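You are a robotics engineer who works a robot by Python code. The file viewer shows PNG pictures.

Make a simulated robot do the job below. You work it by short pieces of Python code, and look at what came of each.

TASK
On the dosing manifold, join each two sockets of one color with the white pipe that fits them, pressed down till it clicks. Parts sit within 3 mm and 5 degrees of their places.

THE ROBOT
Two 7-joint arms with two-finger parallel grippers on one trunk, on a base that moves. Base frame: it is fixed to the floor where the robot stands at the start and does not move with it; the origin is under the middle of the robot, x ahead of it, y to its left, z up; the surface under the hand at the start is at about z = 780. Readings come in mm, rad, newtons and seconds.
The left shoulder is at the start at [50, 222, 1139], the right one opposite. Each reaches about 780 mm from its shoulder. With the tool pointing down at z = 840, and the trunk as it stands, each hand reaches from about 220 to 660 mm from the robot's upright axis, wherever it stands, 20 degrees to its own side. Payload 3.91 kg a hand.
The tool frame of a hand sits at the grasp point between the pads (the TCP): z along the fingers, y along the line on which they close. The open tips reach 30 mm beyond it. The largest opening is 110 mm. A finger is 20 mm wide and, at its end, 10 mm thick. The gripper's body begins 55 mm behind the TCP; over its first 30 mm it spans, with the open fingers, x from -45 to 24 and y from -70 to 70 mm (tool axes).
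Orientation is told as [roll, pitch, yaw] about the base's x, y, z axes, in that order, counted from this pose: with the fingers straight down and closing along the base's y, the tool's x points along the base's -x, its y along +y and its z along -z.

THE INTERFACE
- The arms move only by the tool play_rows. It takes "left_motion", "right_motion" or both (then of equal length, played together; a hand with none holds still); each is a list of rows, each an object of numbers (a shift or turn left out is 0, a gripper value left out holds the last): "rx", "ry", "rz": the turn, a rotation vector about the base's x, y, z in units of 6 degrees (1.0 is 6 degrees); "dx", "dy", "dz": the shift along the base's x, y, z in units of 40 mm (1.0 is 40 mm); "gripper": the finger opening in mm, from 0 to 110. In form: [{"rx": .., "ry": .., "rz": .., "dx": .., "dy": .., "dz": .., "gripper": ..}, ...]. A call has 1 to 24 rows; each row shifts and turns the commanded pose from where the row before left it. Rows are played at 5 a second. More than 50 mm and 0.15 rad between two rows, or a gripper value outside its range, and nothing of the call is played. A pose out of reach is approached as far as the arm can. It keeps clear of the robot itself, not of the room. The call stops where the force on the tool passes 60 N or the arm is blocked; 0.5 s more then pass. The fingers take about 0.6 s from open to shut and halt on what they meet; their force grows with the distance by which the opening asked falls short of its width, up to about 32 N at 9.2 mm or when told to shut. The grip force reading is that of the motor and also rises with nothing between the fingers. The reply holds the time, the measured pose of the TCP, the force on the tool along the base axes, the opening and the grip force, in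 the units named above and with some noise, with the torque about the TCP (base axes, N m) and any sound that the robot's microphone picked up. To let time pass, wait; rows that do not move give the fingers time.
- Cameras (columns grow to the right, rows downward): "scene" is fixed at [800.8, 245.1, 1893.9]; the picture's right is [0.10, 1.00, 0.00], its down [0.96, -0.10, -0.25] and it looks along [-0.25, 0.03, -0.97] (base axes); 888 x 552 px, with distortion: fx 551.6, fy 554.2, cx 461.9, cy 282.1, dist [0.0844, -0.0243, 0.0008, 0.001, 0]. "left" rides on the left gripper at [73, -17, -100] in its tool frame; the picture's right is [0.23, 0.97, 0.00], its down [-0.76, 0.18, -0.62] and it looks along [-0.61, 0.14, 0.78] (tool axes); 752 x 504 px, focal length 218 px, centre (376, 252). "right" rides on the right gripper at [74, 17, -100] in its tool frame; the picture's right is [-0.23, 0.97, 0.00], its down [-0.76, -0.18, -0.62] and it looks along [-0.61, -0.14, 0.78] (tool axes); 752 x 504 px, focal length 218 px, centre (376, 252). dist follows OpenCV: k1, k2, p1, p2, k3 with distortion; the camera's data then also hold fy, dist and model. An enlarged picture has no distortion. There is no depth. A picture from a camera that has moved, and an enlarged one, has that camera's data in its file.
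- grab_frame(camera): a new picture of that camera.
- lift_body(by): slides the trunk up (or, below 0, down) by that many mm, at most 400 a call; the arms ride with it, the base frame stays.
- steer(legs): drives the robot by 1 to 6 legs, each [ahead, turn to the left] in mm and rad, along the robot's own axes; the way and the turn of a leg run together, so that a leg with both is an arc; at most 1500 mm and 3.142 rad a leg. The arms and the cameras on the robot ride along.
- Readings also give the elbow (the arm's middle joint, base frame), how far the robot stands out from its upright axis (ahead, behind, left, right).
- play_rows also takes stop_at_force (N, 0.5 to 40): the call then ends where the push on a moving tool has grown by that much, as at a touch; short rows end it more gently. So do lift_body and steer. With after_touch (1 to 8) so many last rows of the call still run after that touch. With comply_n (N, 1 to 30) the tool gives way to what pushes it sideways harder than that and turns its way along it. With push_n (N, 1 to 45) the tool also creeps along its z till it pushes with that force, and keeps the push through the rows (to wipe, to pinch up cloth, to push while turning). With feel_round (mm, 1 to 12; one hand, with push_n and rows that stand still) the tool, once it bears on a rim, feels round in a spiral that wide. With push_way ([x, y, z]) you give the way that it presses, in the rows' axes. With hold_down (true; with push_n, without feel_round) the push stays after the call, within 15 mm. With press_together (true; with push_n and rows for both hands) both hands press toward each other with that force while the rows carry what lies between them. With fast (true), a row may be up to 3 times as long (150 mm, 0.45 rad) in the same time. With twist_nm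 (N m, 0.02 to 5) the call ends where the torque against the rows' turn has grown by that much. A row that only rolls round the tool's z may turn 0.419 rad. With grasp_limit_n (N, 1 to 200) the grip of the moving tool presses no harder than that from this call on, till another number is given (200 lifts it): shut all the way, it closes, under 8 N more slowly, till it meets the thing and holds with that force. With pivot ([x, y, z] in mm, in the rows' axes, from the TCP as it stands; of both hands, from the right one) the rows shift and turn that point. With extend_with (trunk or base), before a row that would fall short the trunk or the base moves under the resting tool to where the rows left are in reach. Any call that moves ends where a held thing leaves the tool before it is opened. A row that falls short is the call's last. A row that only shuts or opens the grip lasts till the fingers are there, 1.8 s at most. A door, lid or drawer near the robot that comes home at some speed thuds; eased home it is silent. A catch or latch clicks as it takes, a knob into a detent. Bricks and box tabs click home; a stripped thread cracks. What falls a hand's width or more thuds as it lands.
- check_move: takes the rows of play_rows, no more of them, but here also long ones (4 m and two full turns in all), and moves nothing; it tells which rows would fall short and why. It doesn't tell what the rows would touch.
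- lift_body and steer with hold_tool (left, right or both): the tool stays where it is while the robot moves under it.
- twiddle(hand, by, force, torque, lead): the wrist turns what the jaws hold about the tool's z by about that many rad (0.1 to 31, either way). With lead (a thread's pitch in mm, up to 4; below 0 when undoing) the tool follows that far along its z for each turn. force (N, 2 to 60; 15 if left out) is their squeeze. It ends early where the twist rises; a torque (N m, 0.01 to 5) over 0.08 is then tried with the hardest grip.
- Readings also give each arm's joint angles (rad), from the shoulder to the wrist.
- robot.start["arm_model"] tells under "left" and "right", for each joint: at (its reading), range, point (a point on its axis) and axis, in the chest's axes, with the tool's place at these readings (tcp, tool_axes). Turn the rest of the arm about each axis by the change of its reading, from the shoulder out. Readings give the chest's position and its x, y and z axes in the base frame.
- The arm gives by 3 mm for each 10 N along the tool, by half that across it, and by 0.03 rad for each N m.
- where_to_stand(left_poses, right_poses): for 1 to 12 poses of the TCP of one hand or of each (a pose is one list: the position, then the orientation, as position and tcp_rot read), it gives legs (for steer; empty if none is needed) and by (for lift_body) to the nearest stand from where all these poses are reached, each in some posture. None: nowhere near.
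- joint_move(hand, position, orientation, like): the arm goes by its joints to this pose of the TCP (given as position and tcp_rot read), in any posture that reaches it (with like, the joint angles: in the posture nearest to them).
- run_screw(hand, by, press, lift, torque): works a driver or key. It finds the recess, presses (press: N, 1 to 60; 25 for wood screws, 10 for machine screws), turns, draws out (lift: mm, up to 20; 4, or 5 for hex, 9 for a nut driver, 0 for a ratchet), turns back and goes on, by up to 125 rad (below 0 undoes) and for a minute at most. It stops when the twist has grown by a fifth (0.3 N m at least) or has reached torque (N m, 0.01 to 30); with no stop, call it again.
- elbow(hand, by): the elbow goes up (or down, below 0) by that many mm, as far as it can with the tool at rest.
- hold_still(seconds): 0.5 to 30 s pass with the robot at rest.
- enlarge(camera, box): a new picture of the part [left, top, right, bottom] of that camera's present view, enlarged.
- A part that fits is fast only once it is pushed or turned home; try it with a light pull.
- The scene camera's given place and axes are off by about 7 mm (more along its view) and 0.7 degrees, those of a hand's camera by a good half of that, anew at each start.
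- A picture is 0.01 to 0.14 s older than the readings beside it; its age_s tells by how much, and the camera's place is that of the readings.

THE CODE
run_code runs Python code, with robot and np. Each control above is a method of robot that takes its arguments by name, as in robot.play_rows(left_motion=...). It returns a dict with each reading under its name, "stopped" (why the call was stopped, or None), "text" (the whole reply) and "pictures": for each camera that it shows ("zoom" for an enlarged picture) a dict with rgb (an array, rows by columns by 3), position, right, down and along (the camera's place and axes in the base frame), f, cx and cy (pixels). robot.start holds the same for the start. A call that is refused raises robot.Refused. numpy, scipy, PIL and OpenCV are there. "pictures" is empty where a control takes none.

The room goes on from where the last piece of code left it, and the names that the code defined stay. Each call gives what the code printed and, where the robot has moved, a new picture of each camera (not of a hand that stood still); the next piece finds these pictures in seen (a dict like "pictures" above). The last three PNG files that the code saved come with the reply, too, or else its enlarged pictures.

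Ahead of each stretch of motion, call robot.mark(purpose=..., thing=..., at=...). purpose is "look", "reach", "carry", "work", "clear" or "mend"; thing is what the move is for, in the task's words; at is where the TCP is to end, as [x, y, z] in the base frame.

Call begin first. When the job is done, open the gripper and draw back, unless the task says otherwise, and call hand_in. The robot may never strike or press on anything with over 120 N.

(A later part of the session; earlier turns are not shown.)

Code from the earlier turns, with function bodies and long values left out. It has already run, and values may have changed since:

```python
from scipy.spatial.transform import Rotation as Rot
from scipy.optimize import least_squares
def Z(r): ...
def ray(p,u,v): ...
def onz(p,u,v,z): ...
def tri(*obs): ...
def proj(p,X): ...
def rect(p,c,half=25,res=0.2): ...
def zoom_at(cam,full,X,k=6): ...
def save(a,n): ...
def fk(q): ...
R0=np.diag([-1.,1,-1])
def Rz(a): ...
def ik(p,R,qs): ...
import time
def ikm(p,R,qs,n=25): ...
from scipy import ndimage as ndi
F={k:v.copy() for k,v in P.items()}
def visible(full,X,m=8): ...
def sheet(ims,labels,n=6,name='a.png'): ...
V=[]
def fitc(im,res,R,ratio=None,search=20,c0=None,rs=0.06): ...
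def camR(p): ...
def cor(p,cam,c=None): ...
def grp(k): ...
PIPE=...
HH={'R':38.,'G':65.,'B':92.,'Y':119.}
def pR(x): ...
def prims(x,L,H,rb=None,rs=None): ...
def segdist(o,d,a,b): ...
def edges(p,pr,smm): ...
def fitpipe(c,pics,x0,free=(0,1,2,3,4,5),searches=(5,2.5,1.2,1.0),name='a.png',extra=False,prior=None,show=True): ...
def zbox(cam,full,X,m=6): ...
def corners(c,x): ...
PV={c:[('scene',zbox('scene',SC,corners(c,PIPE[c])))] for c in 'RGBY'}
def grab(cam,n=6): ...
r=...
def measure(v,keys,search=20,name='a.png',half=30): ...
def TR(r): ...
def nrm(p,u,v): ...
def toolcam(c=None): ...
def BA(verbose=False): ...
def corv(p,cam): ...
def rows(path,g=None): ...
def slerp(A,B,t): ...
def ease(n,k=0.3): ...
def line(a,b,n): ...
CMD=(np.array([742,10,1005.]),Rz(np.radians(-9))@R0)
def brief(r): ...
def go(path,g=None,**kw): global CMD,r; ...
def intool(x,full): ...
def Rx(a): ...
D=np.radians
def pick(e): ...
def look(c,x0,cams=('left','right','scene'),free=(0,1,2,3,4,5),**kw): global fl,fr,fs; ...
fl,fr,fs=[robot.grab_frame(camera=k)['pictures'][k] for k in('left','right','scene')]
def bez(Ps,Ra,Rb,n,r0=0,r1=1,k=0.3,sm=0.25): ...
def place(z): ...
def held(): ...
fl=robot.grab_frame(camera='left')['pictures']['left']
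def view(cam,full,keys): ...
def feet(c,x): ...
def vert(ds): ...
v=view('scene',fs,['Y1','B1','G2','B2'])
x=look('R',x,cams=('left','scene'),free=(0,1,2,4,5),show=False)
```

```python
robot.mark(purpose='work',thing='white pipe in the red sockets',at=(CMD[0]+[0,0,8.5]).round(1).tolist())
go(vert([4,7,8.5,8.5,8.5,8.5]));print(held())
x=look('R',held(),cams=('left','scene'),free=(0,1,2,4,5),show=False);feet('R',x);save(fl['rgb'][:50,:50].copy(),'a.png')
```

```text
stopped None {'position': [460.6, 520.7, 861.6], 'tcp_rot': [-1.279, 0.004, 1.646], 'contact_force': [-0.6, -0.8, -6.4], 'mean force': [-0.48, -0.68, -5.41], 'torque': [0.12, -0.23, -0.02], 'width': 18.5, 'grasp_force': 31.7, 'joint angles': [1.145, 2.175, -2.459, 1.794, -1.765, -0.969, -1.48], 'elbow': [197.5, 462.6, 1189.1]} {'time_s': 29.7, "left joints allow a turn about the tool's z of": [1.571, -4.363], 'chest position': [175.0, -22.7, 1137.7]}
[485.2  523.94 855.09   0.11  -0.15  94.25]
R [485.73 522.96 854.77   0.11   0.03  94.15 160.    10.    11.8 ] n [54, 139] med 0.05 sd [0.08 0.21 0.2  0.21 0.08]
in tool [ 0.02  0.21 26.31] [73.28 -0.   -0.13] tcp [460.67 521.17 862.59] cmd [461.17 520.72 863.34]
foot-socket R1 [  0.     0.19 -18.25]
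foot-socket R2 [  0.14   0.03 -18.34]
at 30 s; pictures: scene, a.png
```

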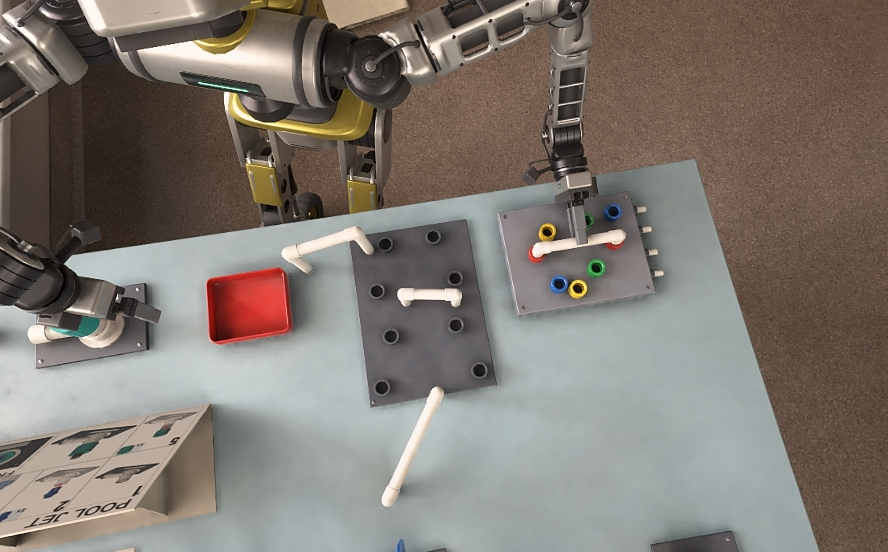

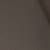

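```python
SEAT={'R':x.copy()}
for c in 'GBY': PIPE[c]=fitpipe(c,[corv(p,cam) for cam,p in PV[c]],PIPE[c],show=False)
for c in 'GBY': fitpipe(c,[cor(zbox('scene',fs,corners(c,PIPE[c])),'scene')],PIPE[c],free=(0,1,5),show=False)
def grasp(x,h,flip=False):
    R=pR(x)@(Rz(np.pi) if flip else np.eye(3))@R0
    return (x[:3]-R[:,2]*h,R)
hov=grasp(np.r_[PIPE['G'][:3],0,0,PIPE['G'][5]],85)
zb=-CMD[1][:,2];a=(CMD[0]-[0,0,2],CMD[1])
rel=[CMD,a,a,a]
pth=bez([a[0],a[0]+zb*45,a[0]+zb*50+[0,0,90],[520,430,1010],hov[0]+[0,30,60],hov[0]],a[1],hov[1],18,0.12,0.92,k=0.25)
print(np.array([p[0]+30*p[1][:,2] for p in pth]).round(0).tolist())
def chk(pth):
    rw=rows(pth);print('max turn',max(np.linalg.norm([a['rx'],a['ry'],a['rz']]) for a in rw)*D(6),'max step',max(np.linalg.norm([a['dx'],a['dy'],a['dz']]) for a in rw)*40)
    t=robot.check_move(left_motion=rw)['text'];print(t);return 'every row is in reach' in t
if chk(rel+pth[1:]):
    robot.mark(purpose='clear',thing='white pipe in the red sockets',at=a[0].round(1).tolist())
    go(rel,g=[0,38,38])
    robot.mark(purpose='reach',thing='white pipe for the green sockets',at=hov[0].round(1).tolist())
    go(pth,g=[38]*7+[50,60,70]+[70]*8)
```

```text
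G [563.32 220.81 856.99  -0.04   0.    83.85 100.    10.    11.8 ] n [130, 115, 51, 129] med 0.04 sd [0.04 0.09 0.11 0.14 0.13 0.05]
B [831.86 171.36 878.42  -1.72   2.19 -30.6  191.    10.    11.8 ] n [227, 61, 196, 236] med 0.1 sd [0.07 0.05 0.07 0.13 0.06 0.03]
Y [458.12  32.57 903.23   0.67  -3.53 101.99 130.    10.    11.8 ] n [273, 221, 141, 176] med 0.05 sd [0.03 0.08 0.08 0.04 0.07 0.03]
G [563.4  220.91 856.99  -0.04   0.    83.86 100.    10.    11.8 ] n [130] med 0.04 sd [0.06 0.09 0.11]
B [831.99 171.36 878.42  -1.72   2.19 -30.63 191.    10.    11.8 ] n [227] med 0.07 sd [0.11 0.07 0.04]
Y [458.09  32.5  903.23   0.67  -3.53 101.9  130.    10.    11.8 ] n [286] med 0.05 sd [0.05 0.06 0.06]
[[490.0, 523.0, 853.0], [484.0, 522.0, 855.0], [475.0, 521.0, 862.0], [468.0, 518.0, 877.0], [466.0, 509.0, 898.0], [473.0, 493.0, 919.0], [483.0, 473.0, 934.0], [495.0, 450.0, 944.0], [507.0, 426.0, 951.0], [517.0, 401.0, 956.0], [527.0, 375.0, 958.0], [536.0, 348.0, 958.0], [544.0, 321.0, 956.0], [551.0, 294.0, 952.0], [557.0, 267.0, 945.0], [560.0, 246.0, 935.0], [562.0, 232.0, 926.0], [563.0, 224.0, 917.0], [563.0, 221.0, 912.0]]
max turn 0.12898036183200165 max step 29.281334498628024
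left hand would fall short: row 11, 12, 13, 14, 15, 16, 20 (row 11: joint 2 at its end (1 is at the shoulder); short by 7.0 mm and 0.035 rad; another posture of the arm reaches the last pose; with extend_with the robot looks for a place from which the rows are in reach)
at 30 s; pictures: scene, 241_zoom.png, 242_zoom.png, 243_zoom.png
```

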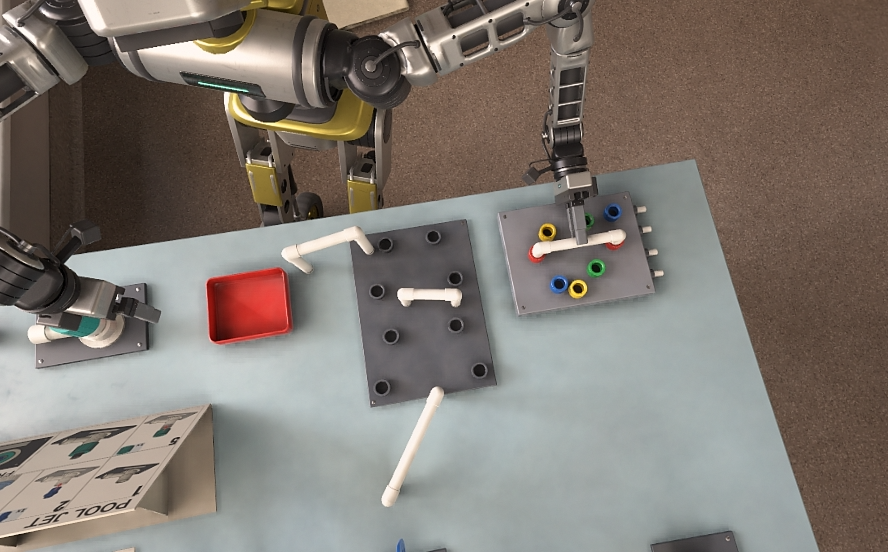

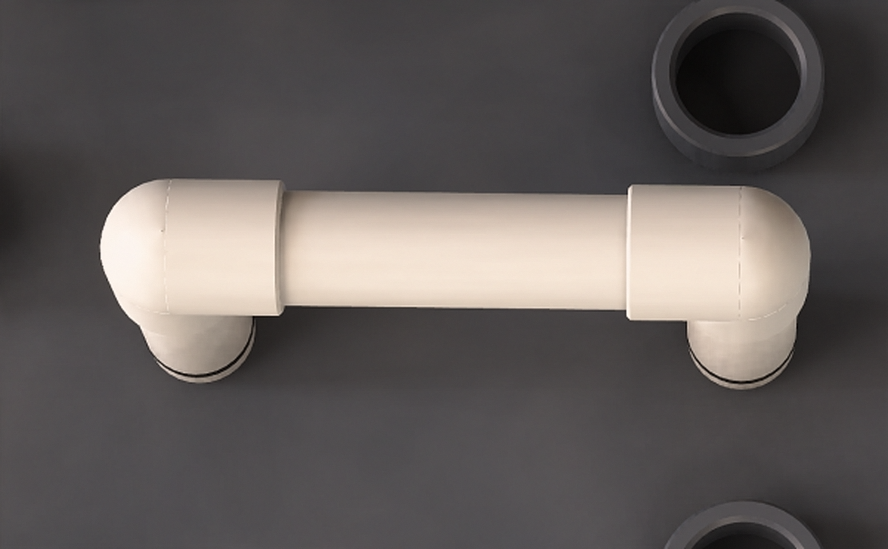

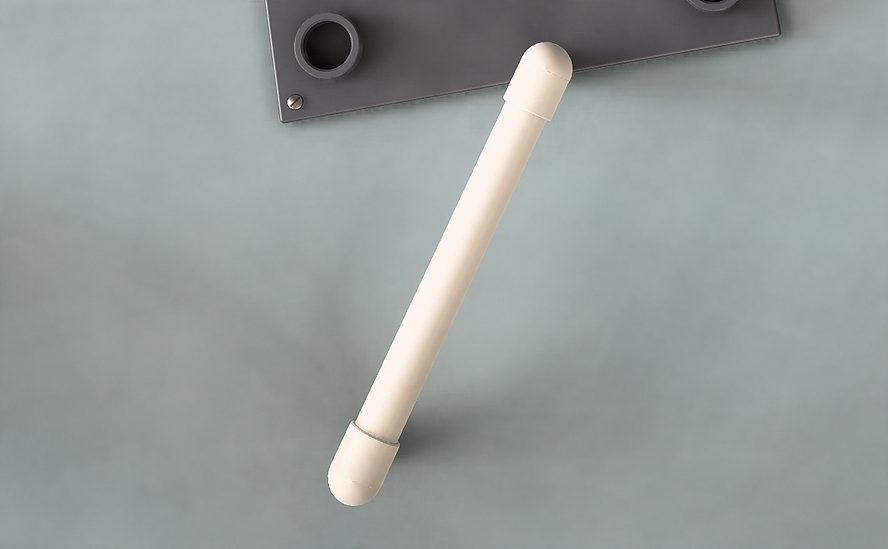

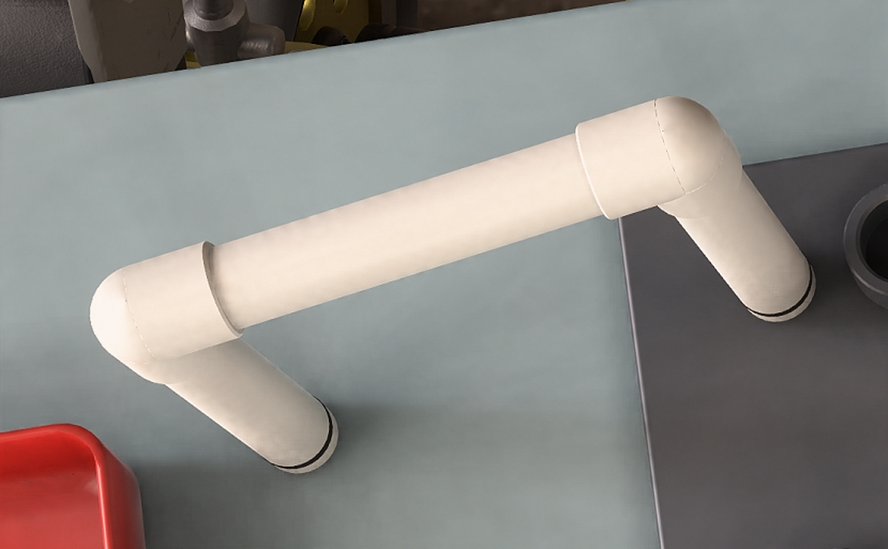

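```python
cands=[([560,540,1000],[600,330,1000],0.1,0.65),([580,560,990],[620,330,1000],0.1,0.7),([540,530,1000],[590,300,1000],0.1,0.6),([600,560,990],[640,300,1000],0.1,0.6)]
for c1,c2,ra,rb in cands:
    pth=bez([a[0],a[0]+zb*40,a[0]+zb*35+[0,0,80],c1,c2,hov[0]+[0,5,50],hov[0]],a[1],hov[1],22,ra,rb,k=0.22)
    ok=chk(rel[:2]+pth[1:])
    if ok: break
print(np.array([p[0]+30*p[1][:,2] for p in pth]).round(0).tolist())
```

```text
max turn 0.14892562136652676 max step 24.534164571146547
left hand would fall short: row 11, 12, 13, 14, 15, 16, 18 (row 11: joint 2, 5 at its end (1 is at the shoulder); short by 5.0 mm and 0.017 rad; another posture of the arm reaches the last pose; with extend_with the robot looks for a place from which the rows are in reach)
max turn 0.1366013894672986 max step 24.984492318715805
left hand would fall short: row 12, 13, 14, 15, 16, 17 (row 12: joint 2 at its end (1 is at the shoulder); short by 19.0 mm and 0.105 rad; another posture of the arm reaches the last pose; with extend_with the robot looks for a place from which the rows are in reach)
max turn 0.1639266634230105 max step 24.13312758571356
left hand would fall short: row 11, 12, 13, 14, 15, 16, 17, 18, 19, 20, 21, 22, 23 (row 11: joint 2, 5 at its end (1 is at the shoulder); short by 19.0 mm and 0.122 rad; another posture of the arm reaches the last pose; with extend_with the robot looks for a place from which the rows are in reach)
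max turn 0.1639266634230105 max step 25.293845802711253
left hand would fall short: row 11, 12, 13, 14, 15, 16, 17, 18, 19, 20, 21, 22, 23 (row 11: joint 2, 5 at its end (1 is at the shoulder); short by 4.0 mm and 0.035 rad; another posture of the arm reaches the last pose; with extend_with the robot looks for a place from which the rows are in reach)
[[490.0, 523.0, 853.0], [485.0, 523.0, 854.0], [478.0, 522.0, 861.0], [475.0, 522.0, 874.0], [481.0, 520.0, 891.0], [494.0, 516.0, 906.0], [510.0, 507.0, 918.0], [526.0, 495.0, 927.0], [540.0, 479.0, 934.0], [552.0, 461.0, 939.0], [562.0, 441.0, 944.0], [569.0, 419.0, 948.0], [575.0, 396.0, 951.0], [579.0, 372.0, 953.0], [584.0, 347.0, 954.0], [586.0, 322.0, 954.0], [585.0, 297.0, 953.0], [582.0, 272.0, 949.0], [577.0, 250.0, 943.0], [570.0, 234.0, 935.0], [566.0, 225.0, 925.0], [564.0, 222.0, 917.0], [563.0, 221.0, 912.0]]
at 30 s; pictures: scene
```

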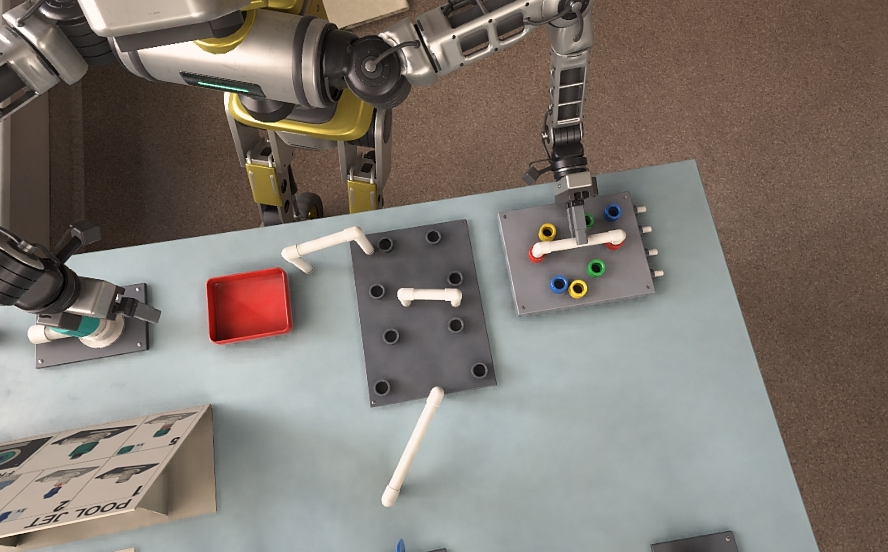

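```python
b=np.array([174.3,-23,1139.2]);th=-0.259
back=(a[0]+zb*25+[0,0,70],a[1])
pb=bez([a[0],a[0]+zb*35,back[0]-[0,0,35],back[0]],a[1],a[1],6)
chk(rel+pb[1:])
qa,e=ik(Rz(-th)@(back[0]-b),Rz(-th)@back[1],np.array(r['left_joint angles']))
hov=grasp(np.r_[PIPE['G'][:3],0,0,PIPE['G'][5]],105)
qb,e=ik(Rz(-th)@(hov[0]-b),Rz(-th)@hov[1],np.array([1.4,1.5,-1.5,2.2,-1.6,1.5,-0.6]));print(qa,qb,e)
def sim(qa,qb):
    for t_ in np.linspace(0,1,9):
        p_,R_,el=fk(qa+(qb-qa)*t_);print((Rz(th)@(p_+30*R_[:,2])+b).round(0),(Rz(th)@R_[:,2]).round(2),(Rz(th)@el+b).round(0))
sim(qa,qb)
```

```text
max turn 0.0 max step 19.274534356566804
every row is in reach
[ 0.12  2.09 -2.    1.97 -1.46 -1.51 -1.4 ] [ 2.1   1.49 -2.07  2.26 -1.52  1.57 -0.67] 0.0010563214200036855
[466. 521. 930.] [ 0.95  0.07 -0.29] [ 325.  444. 1268.]
[491. 476. 850.] [ 0.89  0.01 -0.46] [ 304.  459. 1239.]
[521. 405. 794.] [ 0.79 -0.14 -0.6 ] [ 295.  469. 1207.]
[547. 324. 770.] [ 0.65 -0.33 -0.68] [ 298.  474. 1177.]
[563. 250. 773.] [ 0.47 -0.48 -0.74] [ 310.  475. 1152.]
[567. 198. 796.] [ 0.27 -0.53 -0.8 ] [ 330.  473. 1136.]
[565. 177. 830.] [ 0.1  -0.47 -0.88] [ 353.  468. 1130.]
[563. 186. 874.] [ 0.   -0.28 -0.96] [ 376.  461. 1135.]
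[563. 221. 932.] [-0. -0. -1.] [ 394.  454. 1151.]
at 30 s; pictures: scene
```

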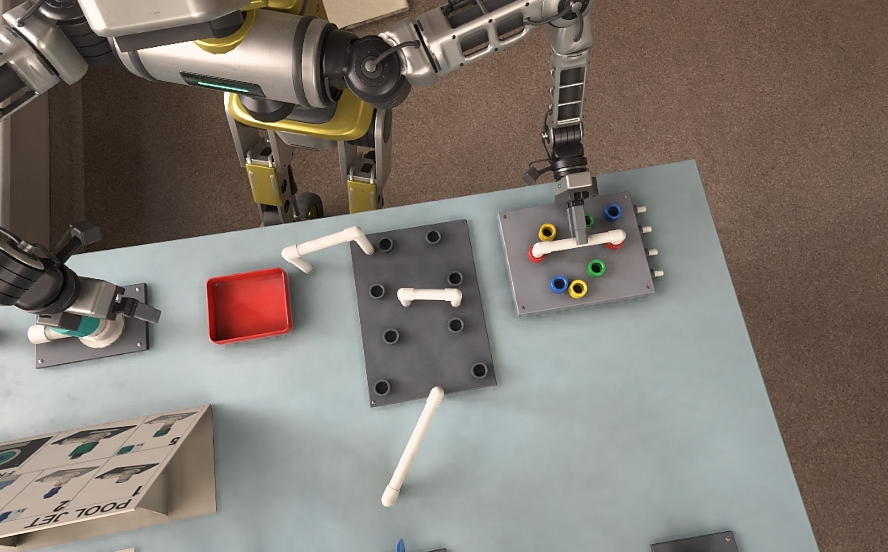

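```python
def reach(pth):
    t=robot.check_move(left_motion=rows(pth))['text'];return 'every row is in reach' in t,t
t0=time.time();good=[]
for c1 in ([540,440,990],[600,420,990],[560,400,960],[640,380,990]):
    for ra,rb in ((0.25,0.98),(0.35,1.0),(0.15,1.0)):
        pth=bez([a[0],a[0]+zb*40,a[0]+zb*35+[0,0,80],c1,hov[0]+[10,40,40],hov[0]],a[1],hov[1],20,ra,rb,k=0.22)
        ok,t=reach([CMD]+pth[1:]);print(c1,ra,rb,t[:130])
        if ok: good.append((c1,ra,rb))
print(time.time()-t0)
```

```text
[540, 440, 990] 0.25 0.98 left hand would fall short: row 12, 13, 14, 15, 16, 17 (row 12: joint 2, 4 at its end (1 is at the shoulder); short by 8.0 mm and 
[540, 440, 990] 0.35 1.0 left hand would fall short: row 13, 14, 15, 16, 17, 18 (row 13: joint 2, 4 at its end (1 is at the shoulder); short by 14.0 mm and
[540, 440, 990] 0.15 1.0 left hand would fall short: row 11, 12, 13, 14, 15, 16, 17 (row 11: joint 2 at its end (1 is at the shoulder); short by 6.0 mm and
[600, 420, 990] 0.25 0.98 left hand would fall short: row 12, 13, 14, 15, 16, 17, 18 (row 12: joint 2 at its end (1 is at the shoulder); short by 6.0 mm and
[600, 420, 990] 0.35 1.0 left hand would fall short: row 13, 14, 15, 16, 17, 18 (row 13: joint 2, 4 at its end (1 is at the shoulder); short by 6.0 mm and 
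[600, 420, 990] 0.15 1.0 left hand would fall short: row 12, 13, 14, 15, 16, 17, 18 (row 12: joint 2 at its end (1 is at the shoulder); short by 9.0 mm and
[560, 400, 960] 0.25 0.98 left hand would fall short: row 13, 14, 15, 16, 17, 18 (row 13: joint 2, 4 at its end (1 is at the shoulder); short by 19.0 mm and
[560, 400, 960] 0.35 1.0 left hand would fall short: row 14, 15, 16, 17, 18 (row 14: joint 2, 4 at its end (1 is at the shoulder); short by 20.0 mm and 0.1
[560, 400, 960] 0.15 1.0 left hand would fall short: row 12, 13, 14, 15, 16, 17, 18 (row 12: joint 2 at its end (1 is at the shoulder); short by 7.0 mm and
[640, 380, 990] 0.25 0.98 left hand would fall short: row 13, 14, 15, 16, 17, 18 (row 13: joint 2 at its end (1 is at the shoulder); short by 22.0 mm and 0.
[640, 380, 990] 0.35 1.0 left hand would fall short: row 14, 15, 16, 17, 18 (row 14: joint 2 at its end (1 is at the shoulder); short by 21.0 mm and 0.105 
[640, 380, 990] 0.15 1.0 left hand would fall short: row 12, 13, 14, 15, 16, 17, 18 (row 12: joint 2 at its end (1 is at the shoulder); short by 8.0 mm and
6.4677581787109375
at 30 s; pictures: scene
```

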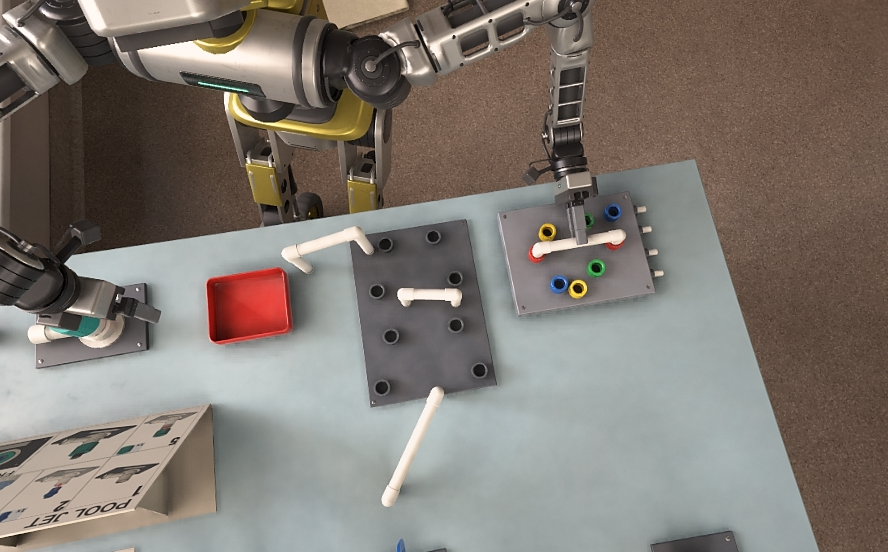

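```python
def ikn(p,R,qs):
    s=least_squares(lambda q:np.r_[(fk(q)[0]-Rz(-th)@(p-b))/10,Rot.from_matrix(fk(q)[1]@(Rz(-th)@R).T).as_rotvec()*30,0.02*(q-qs)],qs);return s.x
qa=ikn(*back,np.array(r['left_joint angles']));qb=ikn(*hov,np.array([1.3,1.5,-1.3,2.2,-1.6,1.5,-0.6]));print(qa,qb);sim(qa,qb)
def lean(pth,w,t0=0.1,t1=1.0):
    n=len(pth)-1;out=[]
    for i,(p_,R_) in enumerate(pth):
        u=np.clip((i/n-t0)/(t1-t0),0,1);out.append((p_,Rot.from_rotvec(np.array(w)*np.sin(np.pi*u)**1.5).as_matrix()@R_))
    return out
good=[]
for c1 in ([540,420,1010],[600,420,1010]):
  for w in ([0,0,-0.5],[0,0,-0.8],[-0.3,0,-0.3],[-0.4,0,-0.5]):
    for ra,rb in ((0.15,0.98),):
        pth=lean(bez([a[0],a[0]+zb*40,a[0]+zb*35+[0,0,80],c1,hov[0]+[10,40,30],hov[0]],a[1],hov[1],22,ra,rb,k=0.22),w,0.18)
        ok,t=reach([CMD]+pth[1:]);print(c1,w,t[:130])
        if ok: good.append(pth)
```

```text
[ 0.89  2.39 -2.23  1.97 -1.86 -0.95 -1.35] [ 1.33  1.5  -1.28  2.26 -1.55  1.63 -0.66]
[466. 521. 930.] [ 0.95  0.07 -0.29] [ 171.  430. 1259.]
[520. 484. 883.] [ 0.89 -0.02 -0.45] [ 192.  447. 1236.]
[562. 435. 850.] [ 0.8  -0.12 -0.59] [ 217.  461. 1214.]
[590. 380. 833.] [ 0.67 -0.21 -0.71] [ 243.  470. 1194.]
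[604. 325. 831.] [ 0.51 -0.28 -0.81] [ 272.  475. 1176.]
[604. 278. 842.] [ 0.35 -0.3  -0.89] [ 302.  476. 1161.]
[594. 243. 863.] [ 0.2  -0.26 -0.95] [ 333.  472. 1149.]
[579. 224. 894.] [ 0.07 -0.16 -0.99] [ 364.  465. 1140.]
[563. 221. 932.] [ 0. -0. -1.] [ 394.  454. 1135.]
[540, 420, 1010] [0, 0, -0.5] left hand would fall short: row 14, 15, 16, 17, 18, 19, 20 (row 14: joint 2, 5 at its end (1 is at the shoulder); short by 24.0 mm
[540, 420, 1010] [0, 0, -0.8] left hand would fall short: row 14, 15, 16, 17, 18, 19, 20, 21, 22 (row 14: joint 2, 5 at its end (1 is at the shoulder); short by
[540, 420, 1010] [-0.3, 0, -0.3] left hand would fall short: row 15, 16, 17, 18, 19, 20, 21 (row 15: joint 2, 5 at its end (1 is at the shoulder); short by 11.0 mm
[540, 420, 1010] [-0.4, 0, -0.5] left hand would fall short: row 16, 17, 18, 19, 20, 21 (row 16: joint 2, 5 at its end (1 is at the shoulder); short by 11.0 mm and
[600, 420, 1010] [0, 0, -0.5] left hand would fall short: row 14, 15, 16, 17, 18, 19, 20 (row 14: joint 2, 5 at its end (1 is at the shoulder); short by 12.0 mm
[600, 420, 1010] [0, 0, -0.8] left hand would fall short: row 14, 15, 16, 17, 18, 19, 20, 21, 22 (row 14: joint 2, 5 at its end (1 is at the shoulder); short by
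[600, 420, 1010] [-0.3, 0, -0.3] left hand would fall short: row 15, 16, 17, 18, 19, 20, 21 (row 15: joint 2, 5 at its end (1 is at the shoulder); short by 3.0 mm 
[600, 420, 1010] [-0.4, 0, -0.5] left hand would fall short: row 16, 17, 18, 19, 20, 21 (row 16: joint 2, 5 at its end (1 is at the shoulder); short by 7.0 mm and
at 30 s; pictures: scene
```

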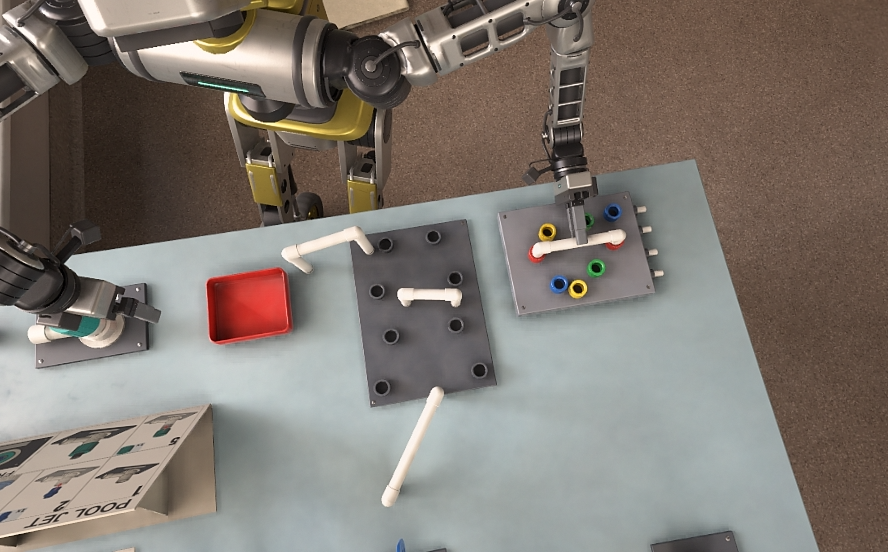

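```python
def FKW(q):
    p_,R_,_=fk(q);return (Rz(th)@p_+b,Rz(th)@R_)
good=[]
for q1e in (1.3,1.8,2.2):
  qb=ikn(*hov,np.array([q1e,1.5,-q1e,2.2,-1.6,1.5,-0.6]))
  for bump in ([0,0,0.3,0,0,0,0],[0.3,0,0,0,0,0,0],[0.3,-0.2,0,-0.3,0,0,0],[0,-0.3,0.3,-0.3,0,0,0]):
    pj=[FKW(qa+(qb-qa)*t_+np.array(bump)*np.sin(np.pi*t_)) for t_ in np.linspace(0,1,17)]
    ok,t=reach([CMD]+pb[1:]+pj[1:]);print(q1e,bump,min((p_+30*R_[:,2])[2] for p_,R_ in pj).round(),t[:130])
    if ok: good.append(pj)
```

```text
1.3 [0, 0, 0.3, 0, 0, 0, 0] 920.0 every row is in reach
1.3 [0.3, 0, 0, 0, 0, 0, 0] 899.0 every row is in reach
1.3 [0.3, -0.2, 0, -0.3, 0, 0, 0] 877.0 every row is in reach
1.3 [0, -0.3, 0.3, -0.3, 0, 0, 0] 889.0 every row is in reach
1.8 [0, 0, 0.3, 0, 0, 0, 0] 910.0 every row is in reach
1.8 [0.3, 0, 0, 0, 0, 0, 0] 886.0 every row is in reach
1.8 [0.3, -0.2, 0, -0.3, 0, 0, 0] 862.0 every row is in reach
1.8 [0, -0.3, 0.3, -0.3, 0, 0, 0] 877.0 every row is in reach
2.2 [0, 0, 0.3, 0, 0, 0, 0] 899.0 every row is in reach
2.2 [0.3, 0, 0, 0, 0, 0, 0] 874.0 every row is in reach
2.2 [0.3, -0.2, 0, -0.3, 0, 0, 0] 849.0 every row is in reach
2.2 [0, -0.3, 0.3, -0.3, 0, 0, 0] 867.0 every row is in reach
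at 30 s; pictures: scene
```

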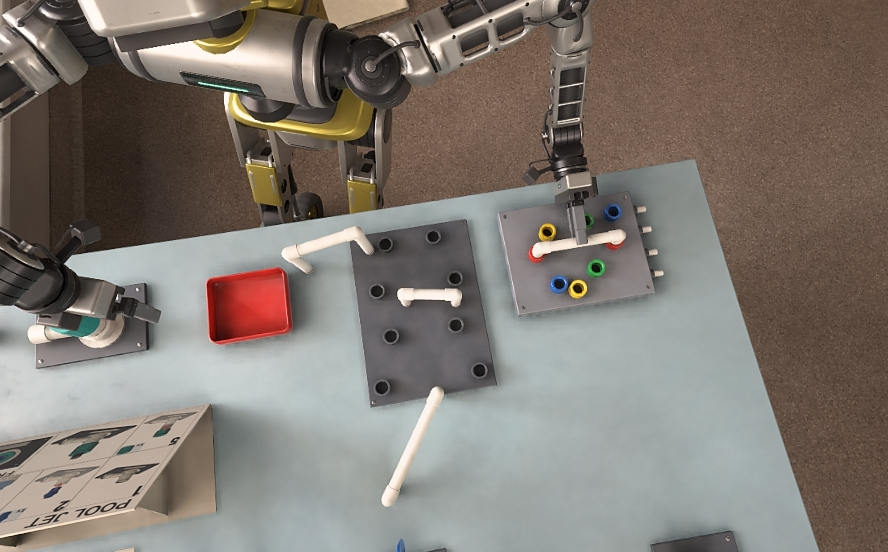

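```python
def resample(dense,n,k=0.22,wr=220,smooth=0):
    Pp=np.array([d[0] for d in dense]);Rs=[d[1] for d in dense]
    ds=np.array([np.hypot(np.linalg.norm(Pp[i+1]-Pp[i]),wr*Rot.from_matrix(Rs[i+1]@Rs[i].T).magnitude()) for i in range(len(Pp)-1)])+1e-9
    s=np.r_[0,np.cumsum(ds)];s/=s[-1];out=[]
    g=np.linspace(0,1,201);C=np.stack([np.interp(g,s,Pp[:,j]) for j in range(3)],1)
    if smooth:
        E=np.vstack([2*C[0]-C[:0:-1],C,2*C[-1]-C[-2::-1]]);C=ndi.gaussian_filter1d(E,smooth,axis=0)[200:401]
    for t_ in ease(n,k):
        i=min(np.searchsorted(s,t_,side='right')-1,len(s)-2);u=(t_-s[i])/(s[i+1]-s[i])
        out.append((np.array([np.interp(t_,g,C[:,j]) for j in range(3)]),slerp(Rs[i],Rs[i+1],u)))
    return out
def ortho(R): return Rot.from_matrix(R).as_matrix()
qb=ikn(*hov,np.array([1.4,1.5,-1.4,2.2,-1.6,1.5,-0.6]))
pj=[FKW(qa+(qb-qa)*t_+np.array([0.1,0,0.3,0,0,0,0])*np.sin(np.pi*t_)) for t_ in np.linspace(0,1,41)]
pj=[(p_,ortho(R_)) for p_,R_ in pj]
pth=resample(bez([a[0],a[0]+zb*35,back[0]-[0,0,35],back[0]],a[1],a[1],20)+pj[1:-1]+[hov],22,smooth=5)
print(np.array([p[0]+30*p[1][:,2] for p in pth]).round(0).tolist())
if chk([CMD]+pth):
    robot.mark(purpose='clear',thing='white pipe in the red sockets',at=a[0].round(1).tolist())
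    go(rel,g=[0,38,38])
    robot.mark(purpose='reach',thing='white pipe for the green sockets',at=hov[0].round(1).tolist())
    go(pth,g=[38]*8+[50,60,70]+[70]*11)
```

```text
[[490.0, 523.0, 853.0], [484.0, 522.0, 857.0], [474.0, 522.0, 868.0], [467.0, 521.0, 889.0], [469.0, 520.0, 916.0], [493.0, 511.0, 926.0], [530.0, 496.0, 924.0], [567.0, 477.0, 926.0], [601.0, 456.0, 932.0], [632.0, 431.0, 940.0], [659.0, 403.0, 951.0], [681.0, 373.0, 962.0], [695.0, 339.0, 971.0], [701.0, 305.0, 976.0], [696.0, 274.0, 975.0], [681.0, 249.0, 968.0], [661.0, 231.0, 958.0], [637.0, 220.0, 947.0], [612.0, 216.0, 939.0], [592.0, 216.0, 934.0], [578.0, 218.0, 933.0], [568.0, 220.0, 932.0], [563.0, 221.0, 932.0]]
max turn 0.15306157691021546 max step 40.276220982353806
every row is in reach
stopped None {'position': [460.6, 520.8, 860.8], 'tcp_rot': [-1.279, 0.004, 1.646], 'contact_force': [0.1, 0.6, 0.1], 'mean force': [-0.19, 0.28, 0.28], 'torque': [0.01, 0.01, 0.03], 'width': 37.7, 'grasp_force': 0.1, 'joint angles': [1.15, 2.171, -2.464, 1.791, -1.763, -0.972, -1.48], 'elbow': [198.6, 461.4, 1191.9]} {'time_s': 30.6, "left joints allow a turn about the tool's z of": [1.571, -4.363], 'chest position': [174.8, -23.0, 1137.8]}
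Traceback (most recent call last):
  File "code39", line 23, in <module>
    go(pth,g=[38]*8+[50,60,70]+[70]*11)
    ~~^^^^^^^^^^^^^^^^^^^^^^^^^^^^^^^^^
  File "code19", line 6, in go
    r=robot.play_rows(left_motion=rows(path,g),**kw);CMD=path[-1];brief(r);return r
Refused: row 17 steps farther than a row can; nothing moved
at 31 s; pictures: scene, left
```

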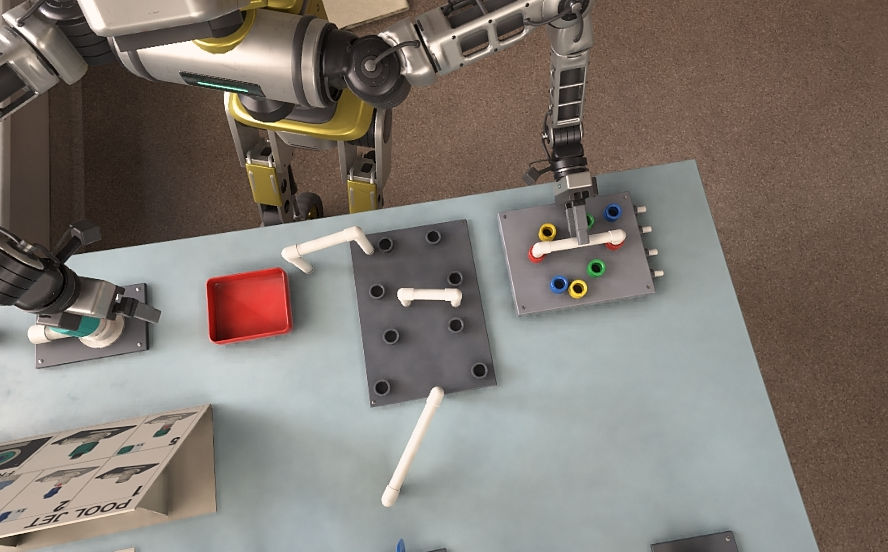

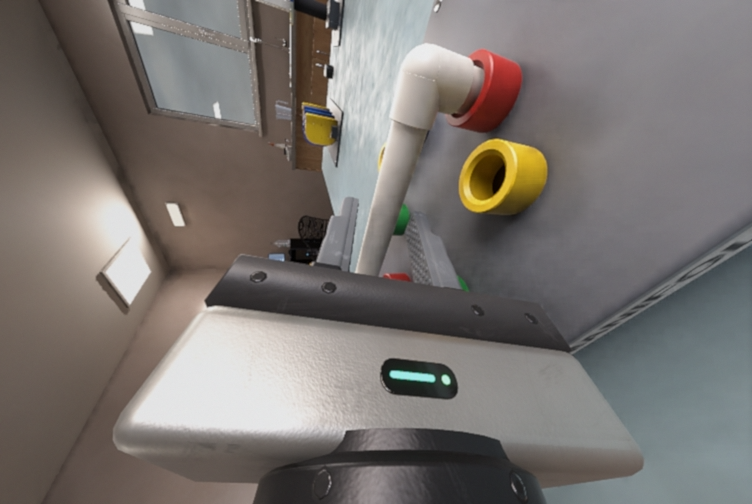

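```python
pj=[FKW(qa+(qb-qa)*t_+np.array([0.02,0,0.3,0,0,0,0])*np.sin(np.pi*t_)) for t_ in np.linspace(0,1,41)]
pj=[(p_,ortho(R_)) for p_,R_ in pj]
pth=resample(bez([a[0],a[0]+zb*45,back[0]-[3,0,40],back[0]],a[1],a[1],20)+pj[1:-1]+[hov],24,smooth=4,wr=260)
print(np.array([p[0]+30*p[1][:,2] for p in pth]).round(0).tolist())
if chk(pth):
    robot.mark(purpose='reach',thing='white pipe for the green sockets',at=hov[0].round(1).tolist())
    go(pth,g=[38]*9+[50,60,70]+[70]*12)
```

```text
[[490.0, 523.0, 853.0], [484.0, 522.0, 856.0], [474.0, 522.0, 863.0], [464.0, 521.0, 879.0], [463.0, 521.0, 905.0], [476.0, 518.0, 925.0], [508.0, 505.0, 923.0], [542.0, 489.0, 920.0], [573.0, 471.0, 920.0], [603.0, 450.0, 923.0], [630.0, 425.0, 927.0], [653.0, 399.0, 933.0], [671.0, 370.0, 939.0], [683.0, 340.0, 944.0], [688.0, 310.0, 947.0], [684.0, 282.0, 947.0], [674.0, 258.0, 944.0], [658.0, 240.0, 940.0], [639.0, 227.0, 935.0], [618.0, 219.0, 931.0], [599.0, 216.0, 929.0], [584.0, 217.0, 929.0], [574.0, 218.0, 930.0], [567.0, 220.0, 931.0], [563.0, 221.0, 932.0]]
max turn 0.12977228485972112 max step 36.5415098159003
every row is in reach
stopped None {'position': [562.2, 219.8, 961.2], 'tcp_rot': [-0.003, 0.003, 1.464], 'contact_force': [0.2, 0.2, 0.4], 'torque': [0.02, -0.01, -0.01], 'width': 69.5, 'grasp_force': 0.1, 'joint angles': [-0.225, 2.36, -0.12, 2.264, -1.093, 0.827, -0.871], 'elbow': [396.4, 366.7, 1337.6]} {'time_s': 35.9, "left joints allow a turn about the tool's z of": [2.269, -4.014], 'chest position': [174.7, -23.0, 1138.2]}
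at 36 s; pictures: scene, left
```

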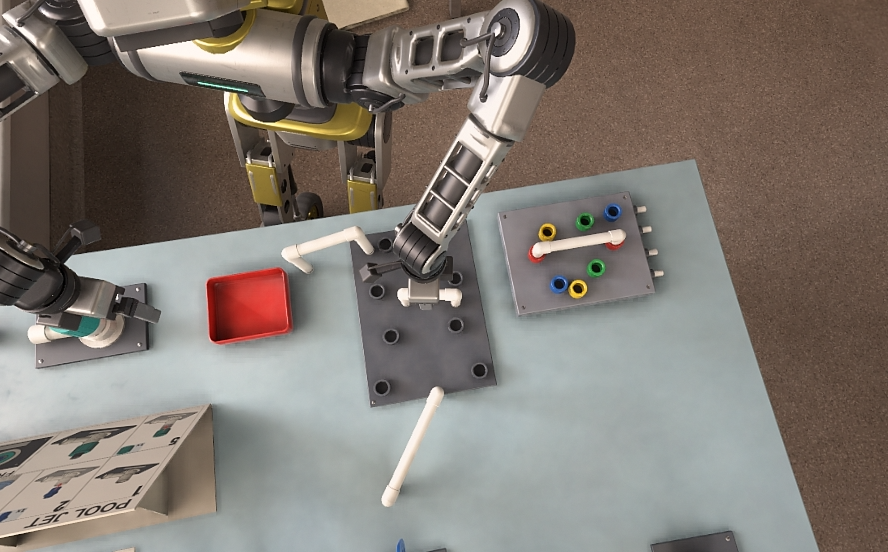

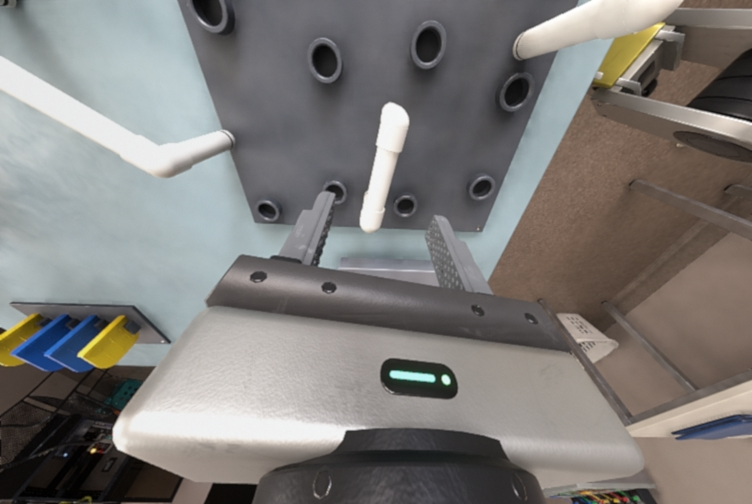

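```python
fl=robot.grab_frame(camera='left')['pictures']['left']
v=view('left',fl,['p1','p2','p3','p4','p5','p8','s1']);measure(v,list(v['z']),4,None);BA()
for c in 'GBY': PV[c].append(('left',zbox('left',fl,corners(c,PIPE[c]))))
for c in 'BYG': PIPE[c]=fitpipe(c,[corv(p,cam) for cam,p in PV[c]],PIPE[c],show=False)
print(intool(PIPE['G'],fl)[0],intool(PIPE['G'],fl)[2],CMD[0])
gG=grasp(np.r_[PIPE['G'][:3],0,0,PIPE['G'][5]],19.5)
pth=line(CMD,gG,8,)
if chk(pth):
    robot.mark(purpose='reach',thing='white pipe for the green sockets',at=gG[0].round(1).tolist())
    go(pth,g=[70]*6+[55,40])
    x=look('G',PIPE['G'],cams=('left','scene'),free=(0,1,2,5))
    x1=fitpipe('G',[corv(LASTPV[0][1],'left')],x,free=(0,1,5),show=False);print(intool(x1,fl)[0])
```

```text
finger [0.38 0.06] finger [0.36 0.03] finger [-0.53  0.01] finger [-0.33  0.22] 
 left [-0.45 -0.37 -0.24  0.02 -0.   -0.01] [('p1', 0.05), ('p2', 0.05), ('p3', 0.09), ('p4', 0.03), ('p5', 0.05), ('p8', 0.04), ('s1', 0.07)]
scene [-0.15  5.68  6.9  -0.36  0.76 -0.23] sd [2.12 2.27 1.03 0.12 0.11 0.06]
left [-4.42  3.8  -9.78 -0.13 -0.29  0.12] sd [0.26 0.36 0.47 0.05 0.04 0.05]
right [ 2.18  2.45  1.   -0.33  0.25 -0.1 ] sd [0.63 0.84 0.75 0.08 0.08 0.07]
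z [829.7  801.57 788.73 810.65] [0.44 0.48 0.51 0.5 ] finger [ 9.62 28.93] sd xy [0.43 0.41]
R mid [484.84 522.39 829.7 ] 160.05 94.2
G mid [482.69 552.3  829.7 ] 100.09 4.17
B mid [488.39 542.69 829.7 ] 191.18 -42.94
Y mid [509.7  491.62 829.7 ] 129.88 19.85
B [831.05 171.17 879.08  -1.66   2.23 -30.6  191.    10.    11.8 ] n [227, 61, 196, 236, 121] med 0.1 sd [0.06 0.05 0.06 0.11 0.06 0.03]
Y [457.44  32.42 903.87   0.65  -3.51 101.98 130.    10.    11.8 ] n [274, 221, 141, 176, 82] med 0.06 sd [0.03 0.08 0.08 0.04 0.06 0.03]
G [562.58 220.57 857.64  -0.07   0.02  83.82 100.    10.    11.8 ] n [131, 116, 51, 130, 120] med 0.06 sd [0.03 0.09 0.11 0.12 0.13 0.05]
[ -0.57  -1.03 103.78] [561.46 220.64 961.43] [563.32 220.81 961.99]
max turn 7.633026459211232e-05 max step 13.981469481012494
every row is in reach
stopped None {'position': [562.4, 220.5, 877.8], 'tcp_rot': [-0.001, 0.003, 1.464], 'contact_force': [-0.6, 0.3, -0.6], 'torque': [-0.01, 0.02, -0.02], 'width': 40.1, 'grasp_force': 0.1, 'joint angles': [-0.569, 2.306, -0.063, 2.224, -1.401, 0.639, -0.648], 'elbow': [455.0, 363.0, 1295.8]} {'time_s': 37.9, "left joints allow a turn about the tool's z of": [2.269, -3.84], 'chest position': [174.8, -23.0, 1138.2]}
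G [562.59 220.65 858.26  -0.07   0.02  83.8  100.    10.    11.8 ] n [96, 75] med 0.1 sd [0.1  0.09 0.55 0.1 ]
in tool [ 0.83 -0.26 19.26] [-0.13 -0.29 -0.01] tcp [562.45 221.61 877.51] cmd [562.58 220.57 877.14]
G [562.62 221.66 858.26  -0.07   0.02  83.79 100.    10.    11.8 ] n [96] med 0.03 sd [0.06 0.33 0.09]
[-0.17 -0.19 19.25]
at 38 s; pictures: scene, left, a.png
```

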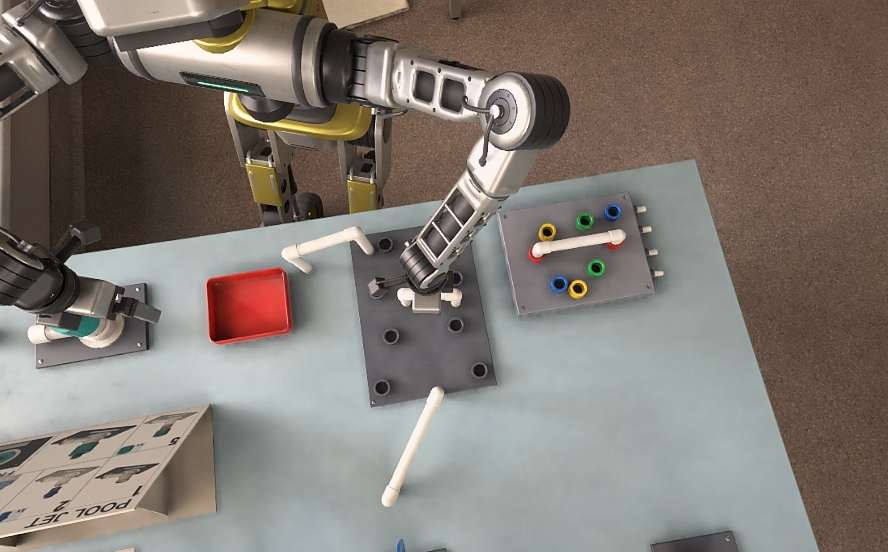

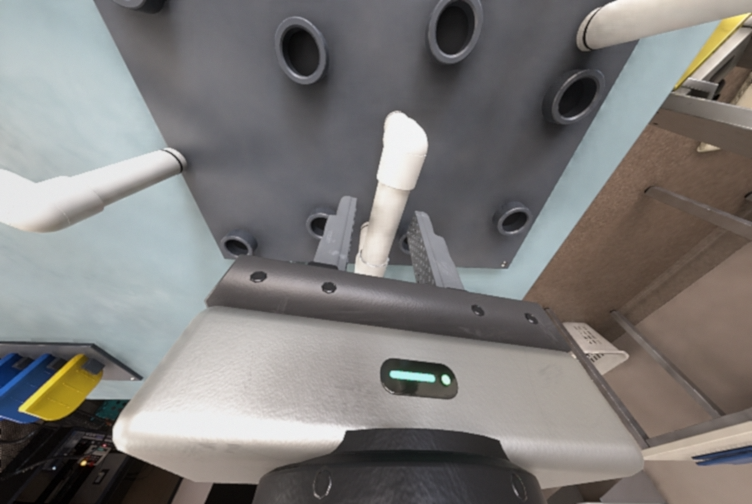

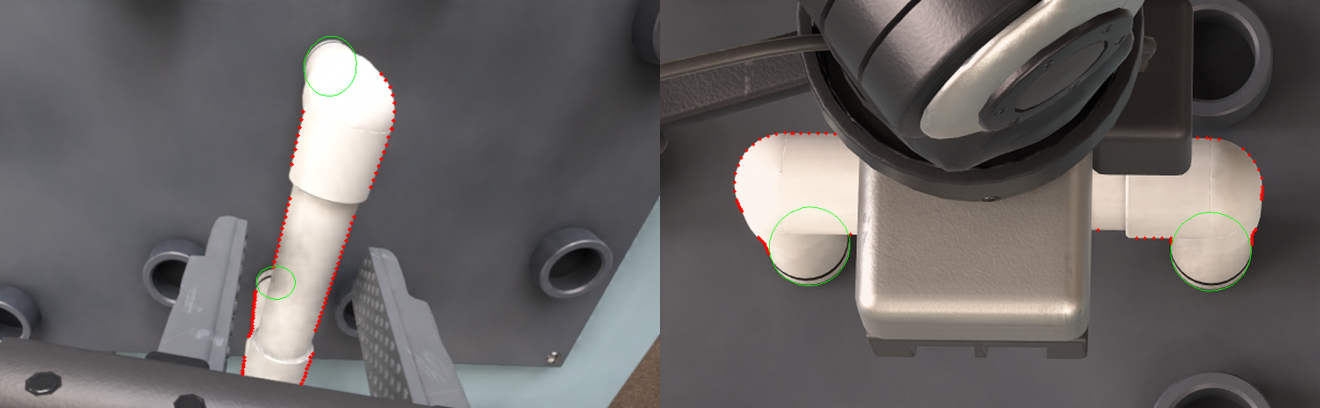

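```python
robot.mark(purpose='reach',thing='white pipe for the green sockets',at=CMD[0].round(1).tolist())
go([CMD]*4,g=[24,0,0])
x=look('G',PIPE['G'],cams=('left','scene'),free=(0,1,2,5),show=False)
INH=(np.array([0,0,19.4]),R0.copy())
def target(c,yawflip,dz):
    m=(F[c+'1']+F[c+'2'])/2;d=F[c+'2']-F[c+'1'];Rw=Rz(np.arctan2(d[1],d[0])+(np.pi if yawflip else 0))
    Rt=Rw@INH[1].T
    return (m+[0,0,HH[c]+dz]-Rt@INH[0],Rt)
def arch(A,B,top,n=24,r0=0.15,r1=0.8,via=None,smooth=11):
    W=[A[0],np.r_[A[0][:2],top]]+([np.r_[via,top]] if via is not None else [])+[np.r_[B[0][:2],top],B[0]]
    pp=resample([(w,np.eye(3)) for w in W],n,k=0.25,smooth=smooth);out=[]
    for (p_,_),t_ in zip(pp,ease(n,0.25)):
        u=np.clip((t_-r0)/(r1-r0),0,1);u=0.8*u+0.2*u*u*(3-2*u);out.append((p_,slerp(A[1],B[1],u)))
    return out
end=target('G',True,16)
pth=arch(CMD,end,990,22,0.1,0.82)
print(np.array([p[0] for p in pth]).round(0).tolist())
ok=chk(pth+[target('G',True,-24)])
```

```text
stopped None {'position': [562.5, 220.4, 877.8], 'tcp_rot': [-0.001, 0.003, 1.464], 'contact_force': [0.5, 0.2, 0.1], 'mean force': [0.2, 0.06, -0.26], 'torque': [0.01, 0.0, -0.01], 'width': 19.0, 'grasp_force': 32.1, 'joint angles': [-0.569, 2.306, -0.063, 2.224, -1.401, 0.639, -0.648], 'elbow': [455.0, 363.0, 1295.8]} {'time_s': 38.8, "left joints allow a turn about the tool's z of": [2.269, -3.84], 'chest position': [174.8, -23.0, 1138.2]}
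G [562.64 220.67 858.2   -0.07   0.02  83.88 100.    10.    11.8 ] n [57, 72] med 0.16 sd [0.25 0.1  1.13 0.2 ]
in tool [ 0.71 -0.19 19.32] [-0.13 -0.29  0.07] tcp [562.55 221.5  877.51] cmd [562.58 220.57 877.14]
[[563.0, 221.0, 877.0], [563.0, 221.0, 882.0], [563.0, 221.0, 892.0], [563.0, 221.0, 907.0], [563.0, 221.0, 927.0], [562.0, 222.0, 951.0], [561.0, 228.0, 974.0], [557.0, 245.0, 987.0], [550.0, 271.0, 990.0], [543.0, 300.0, 990.0], [536.0, 329.0, 990.0], [529.0, 358.0, 990.0], [522.0, 387.0, 990.0], [515.0, 416.0, 990.0], [508.0, 446.0, 990.0], [501.0, 475.0, 990.0], [494.0, 503.0, 990.0], [488.0, 529.0, 986.0], [485.0, 544.0, 976.0], [483.0, 550.0, 962.0], [483.0, 551.0, 949.0], [483.0, 552.0, 940.0], [483.0, 552.0, 935.0]]
max turn 0.15726442687739764 max step 40.000000000000114
every row is in reach
at 39 s; pictures: scene, left, 318_zoom.png, 319_zoom.png
```

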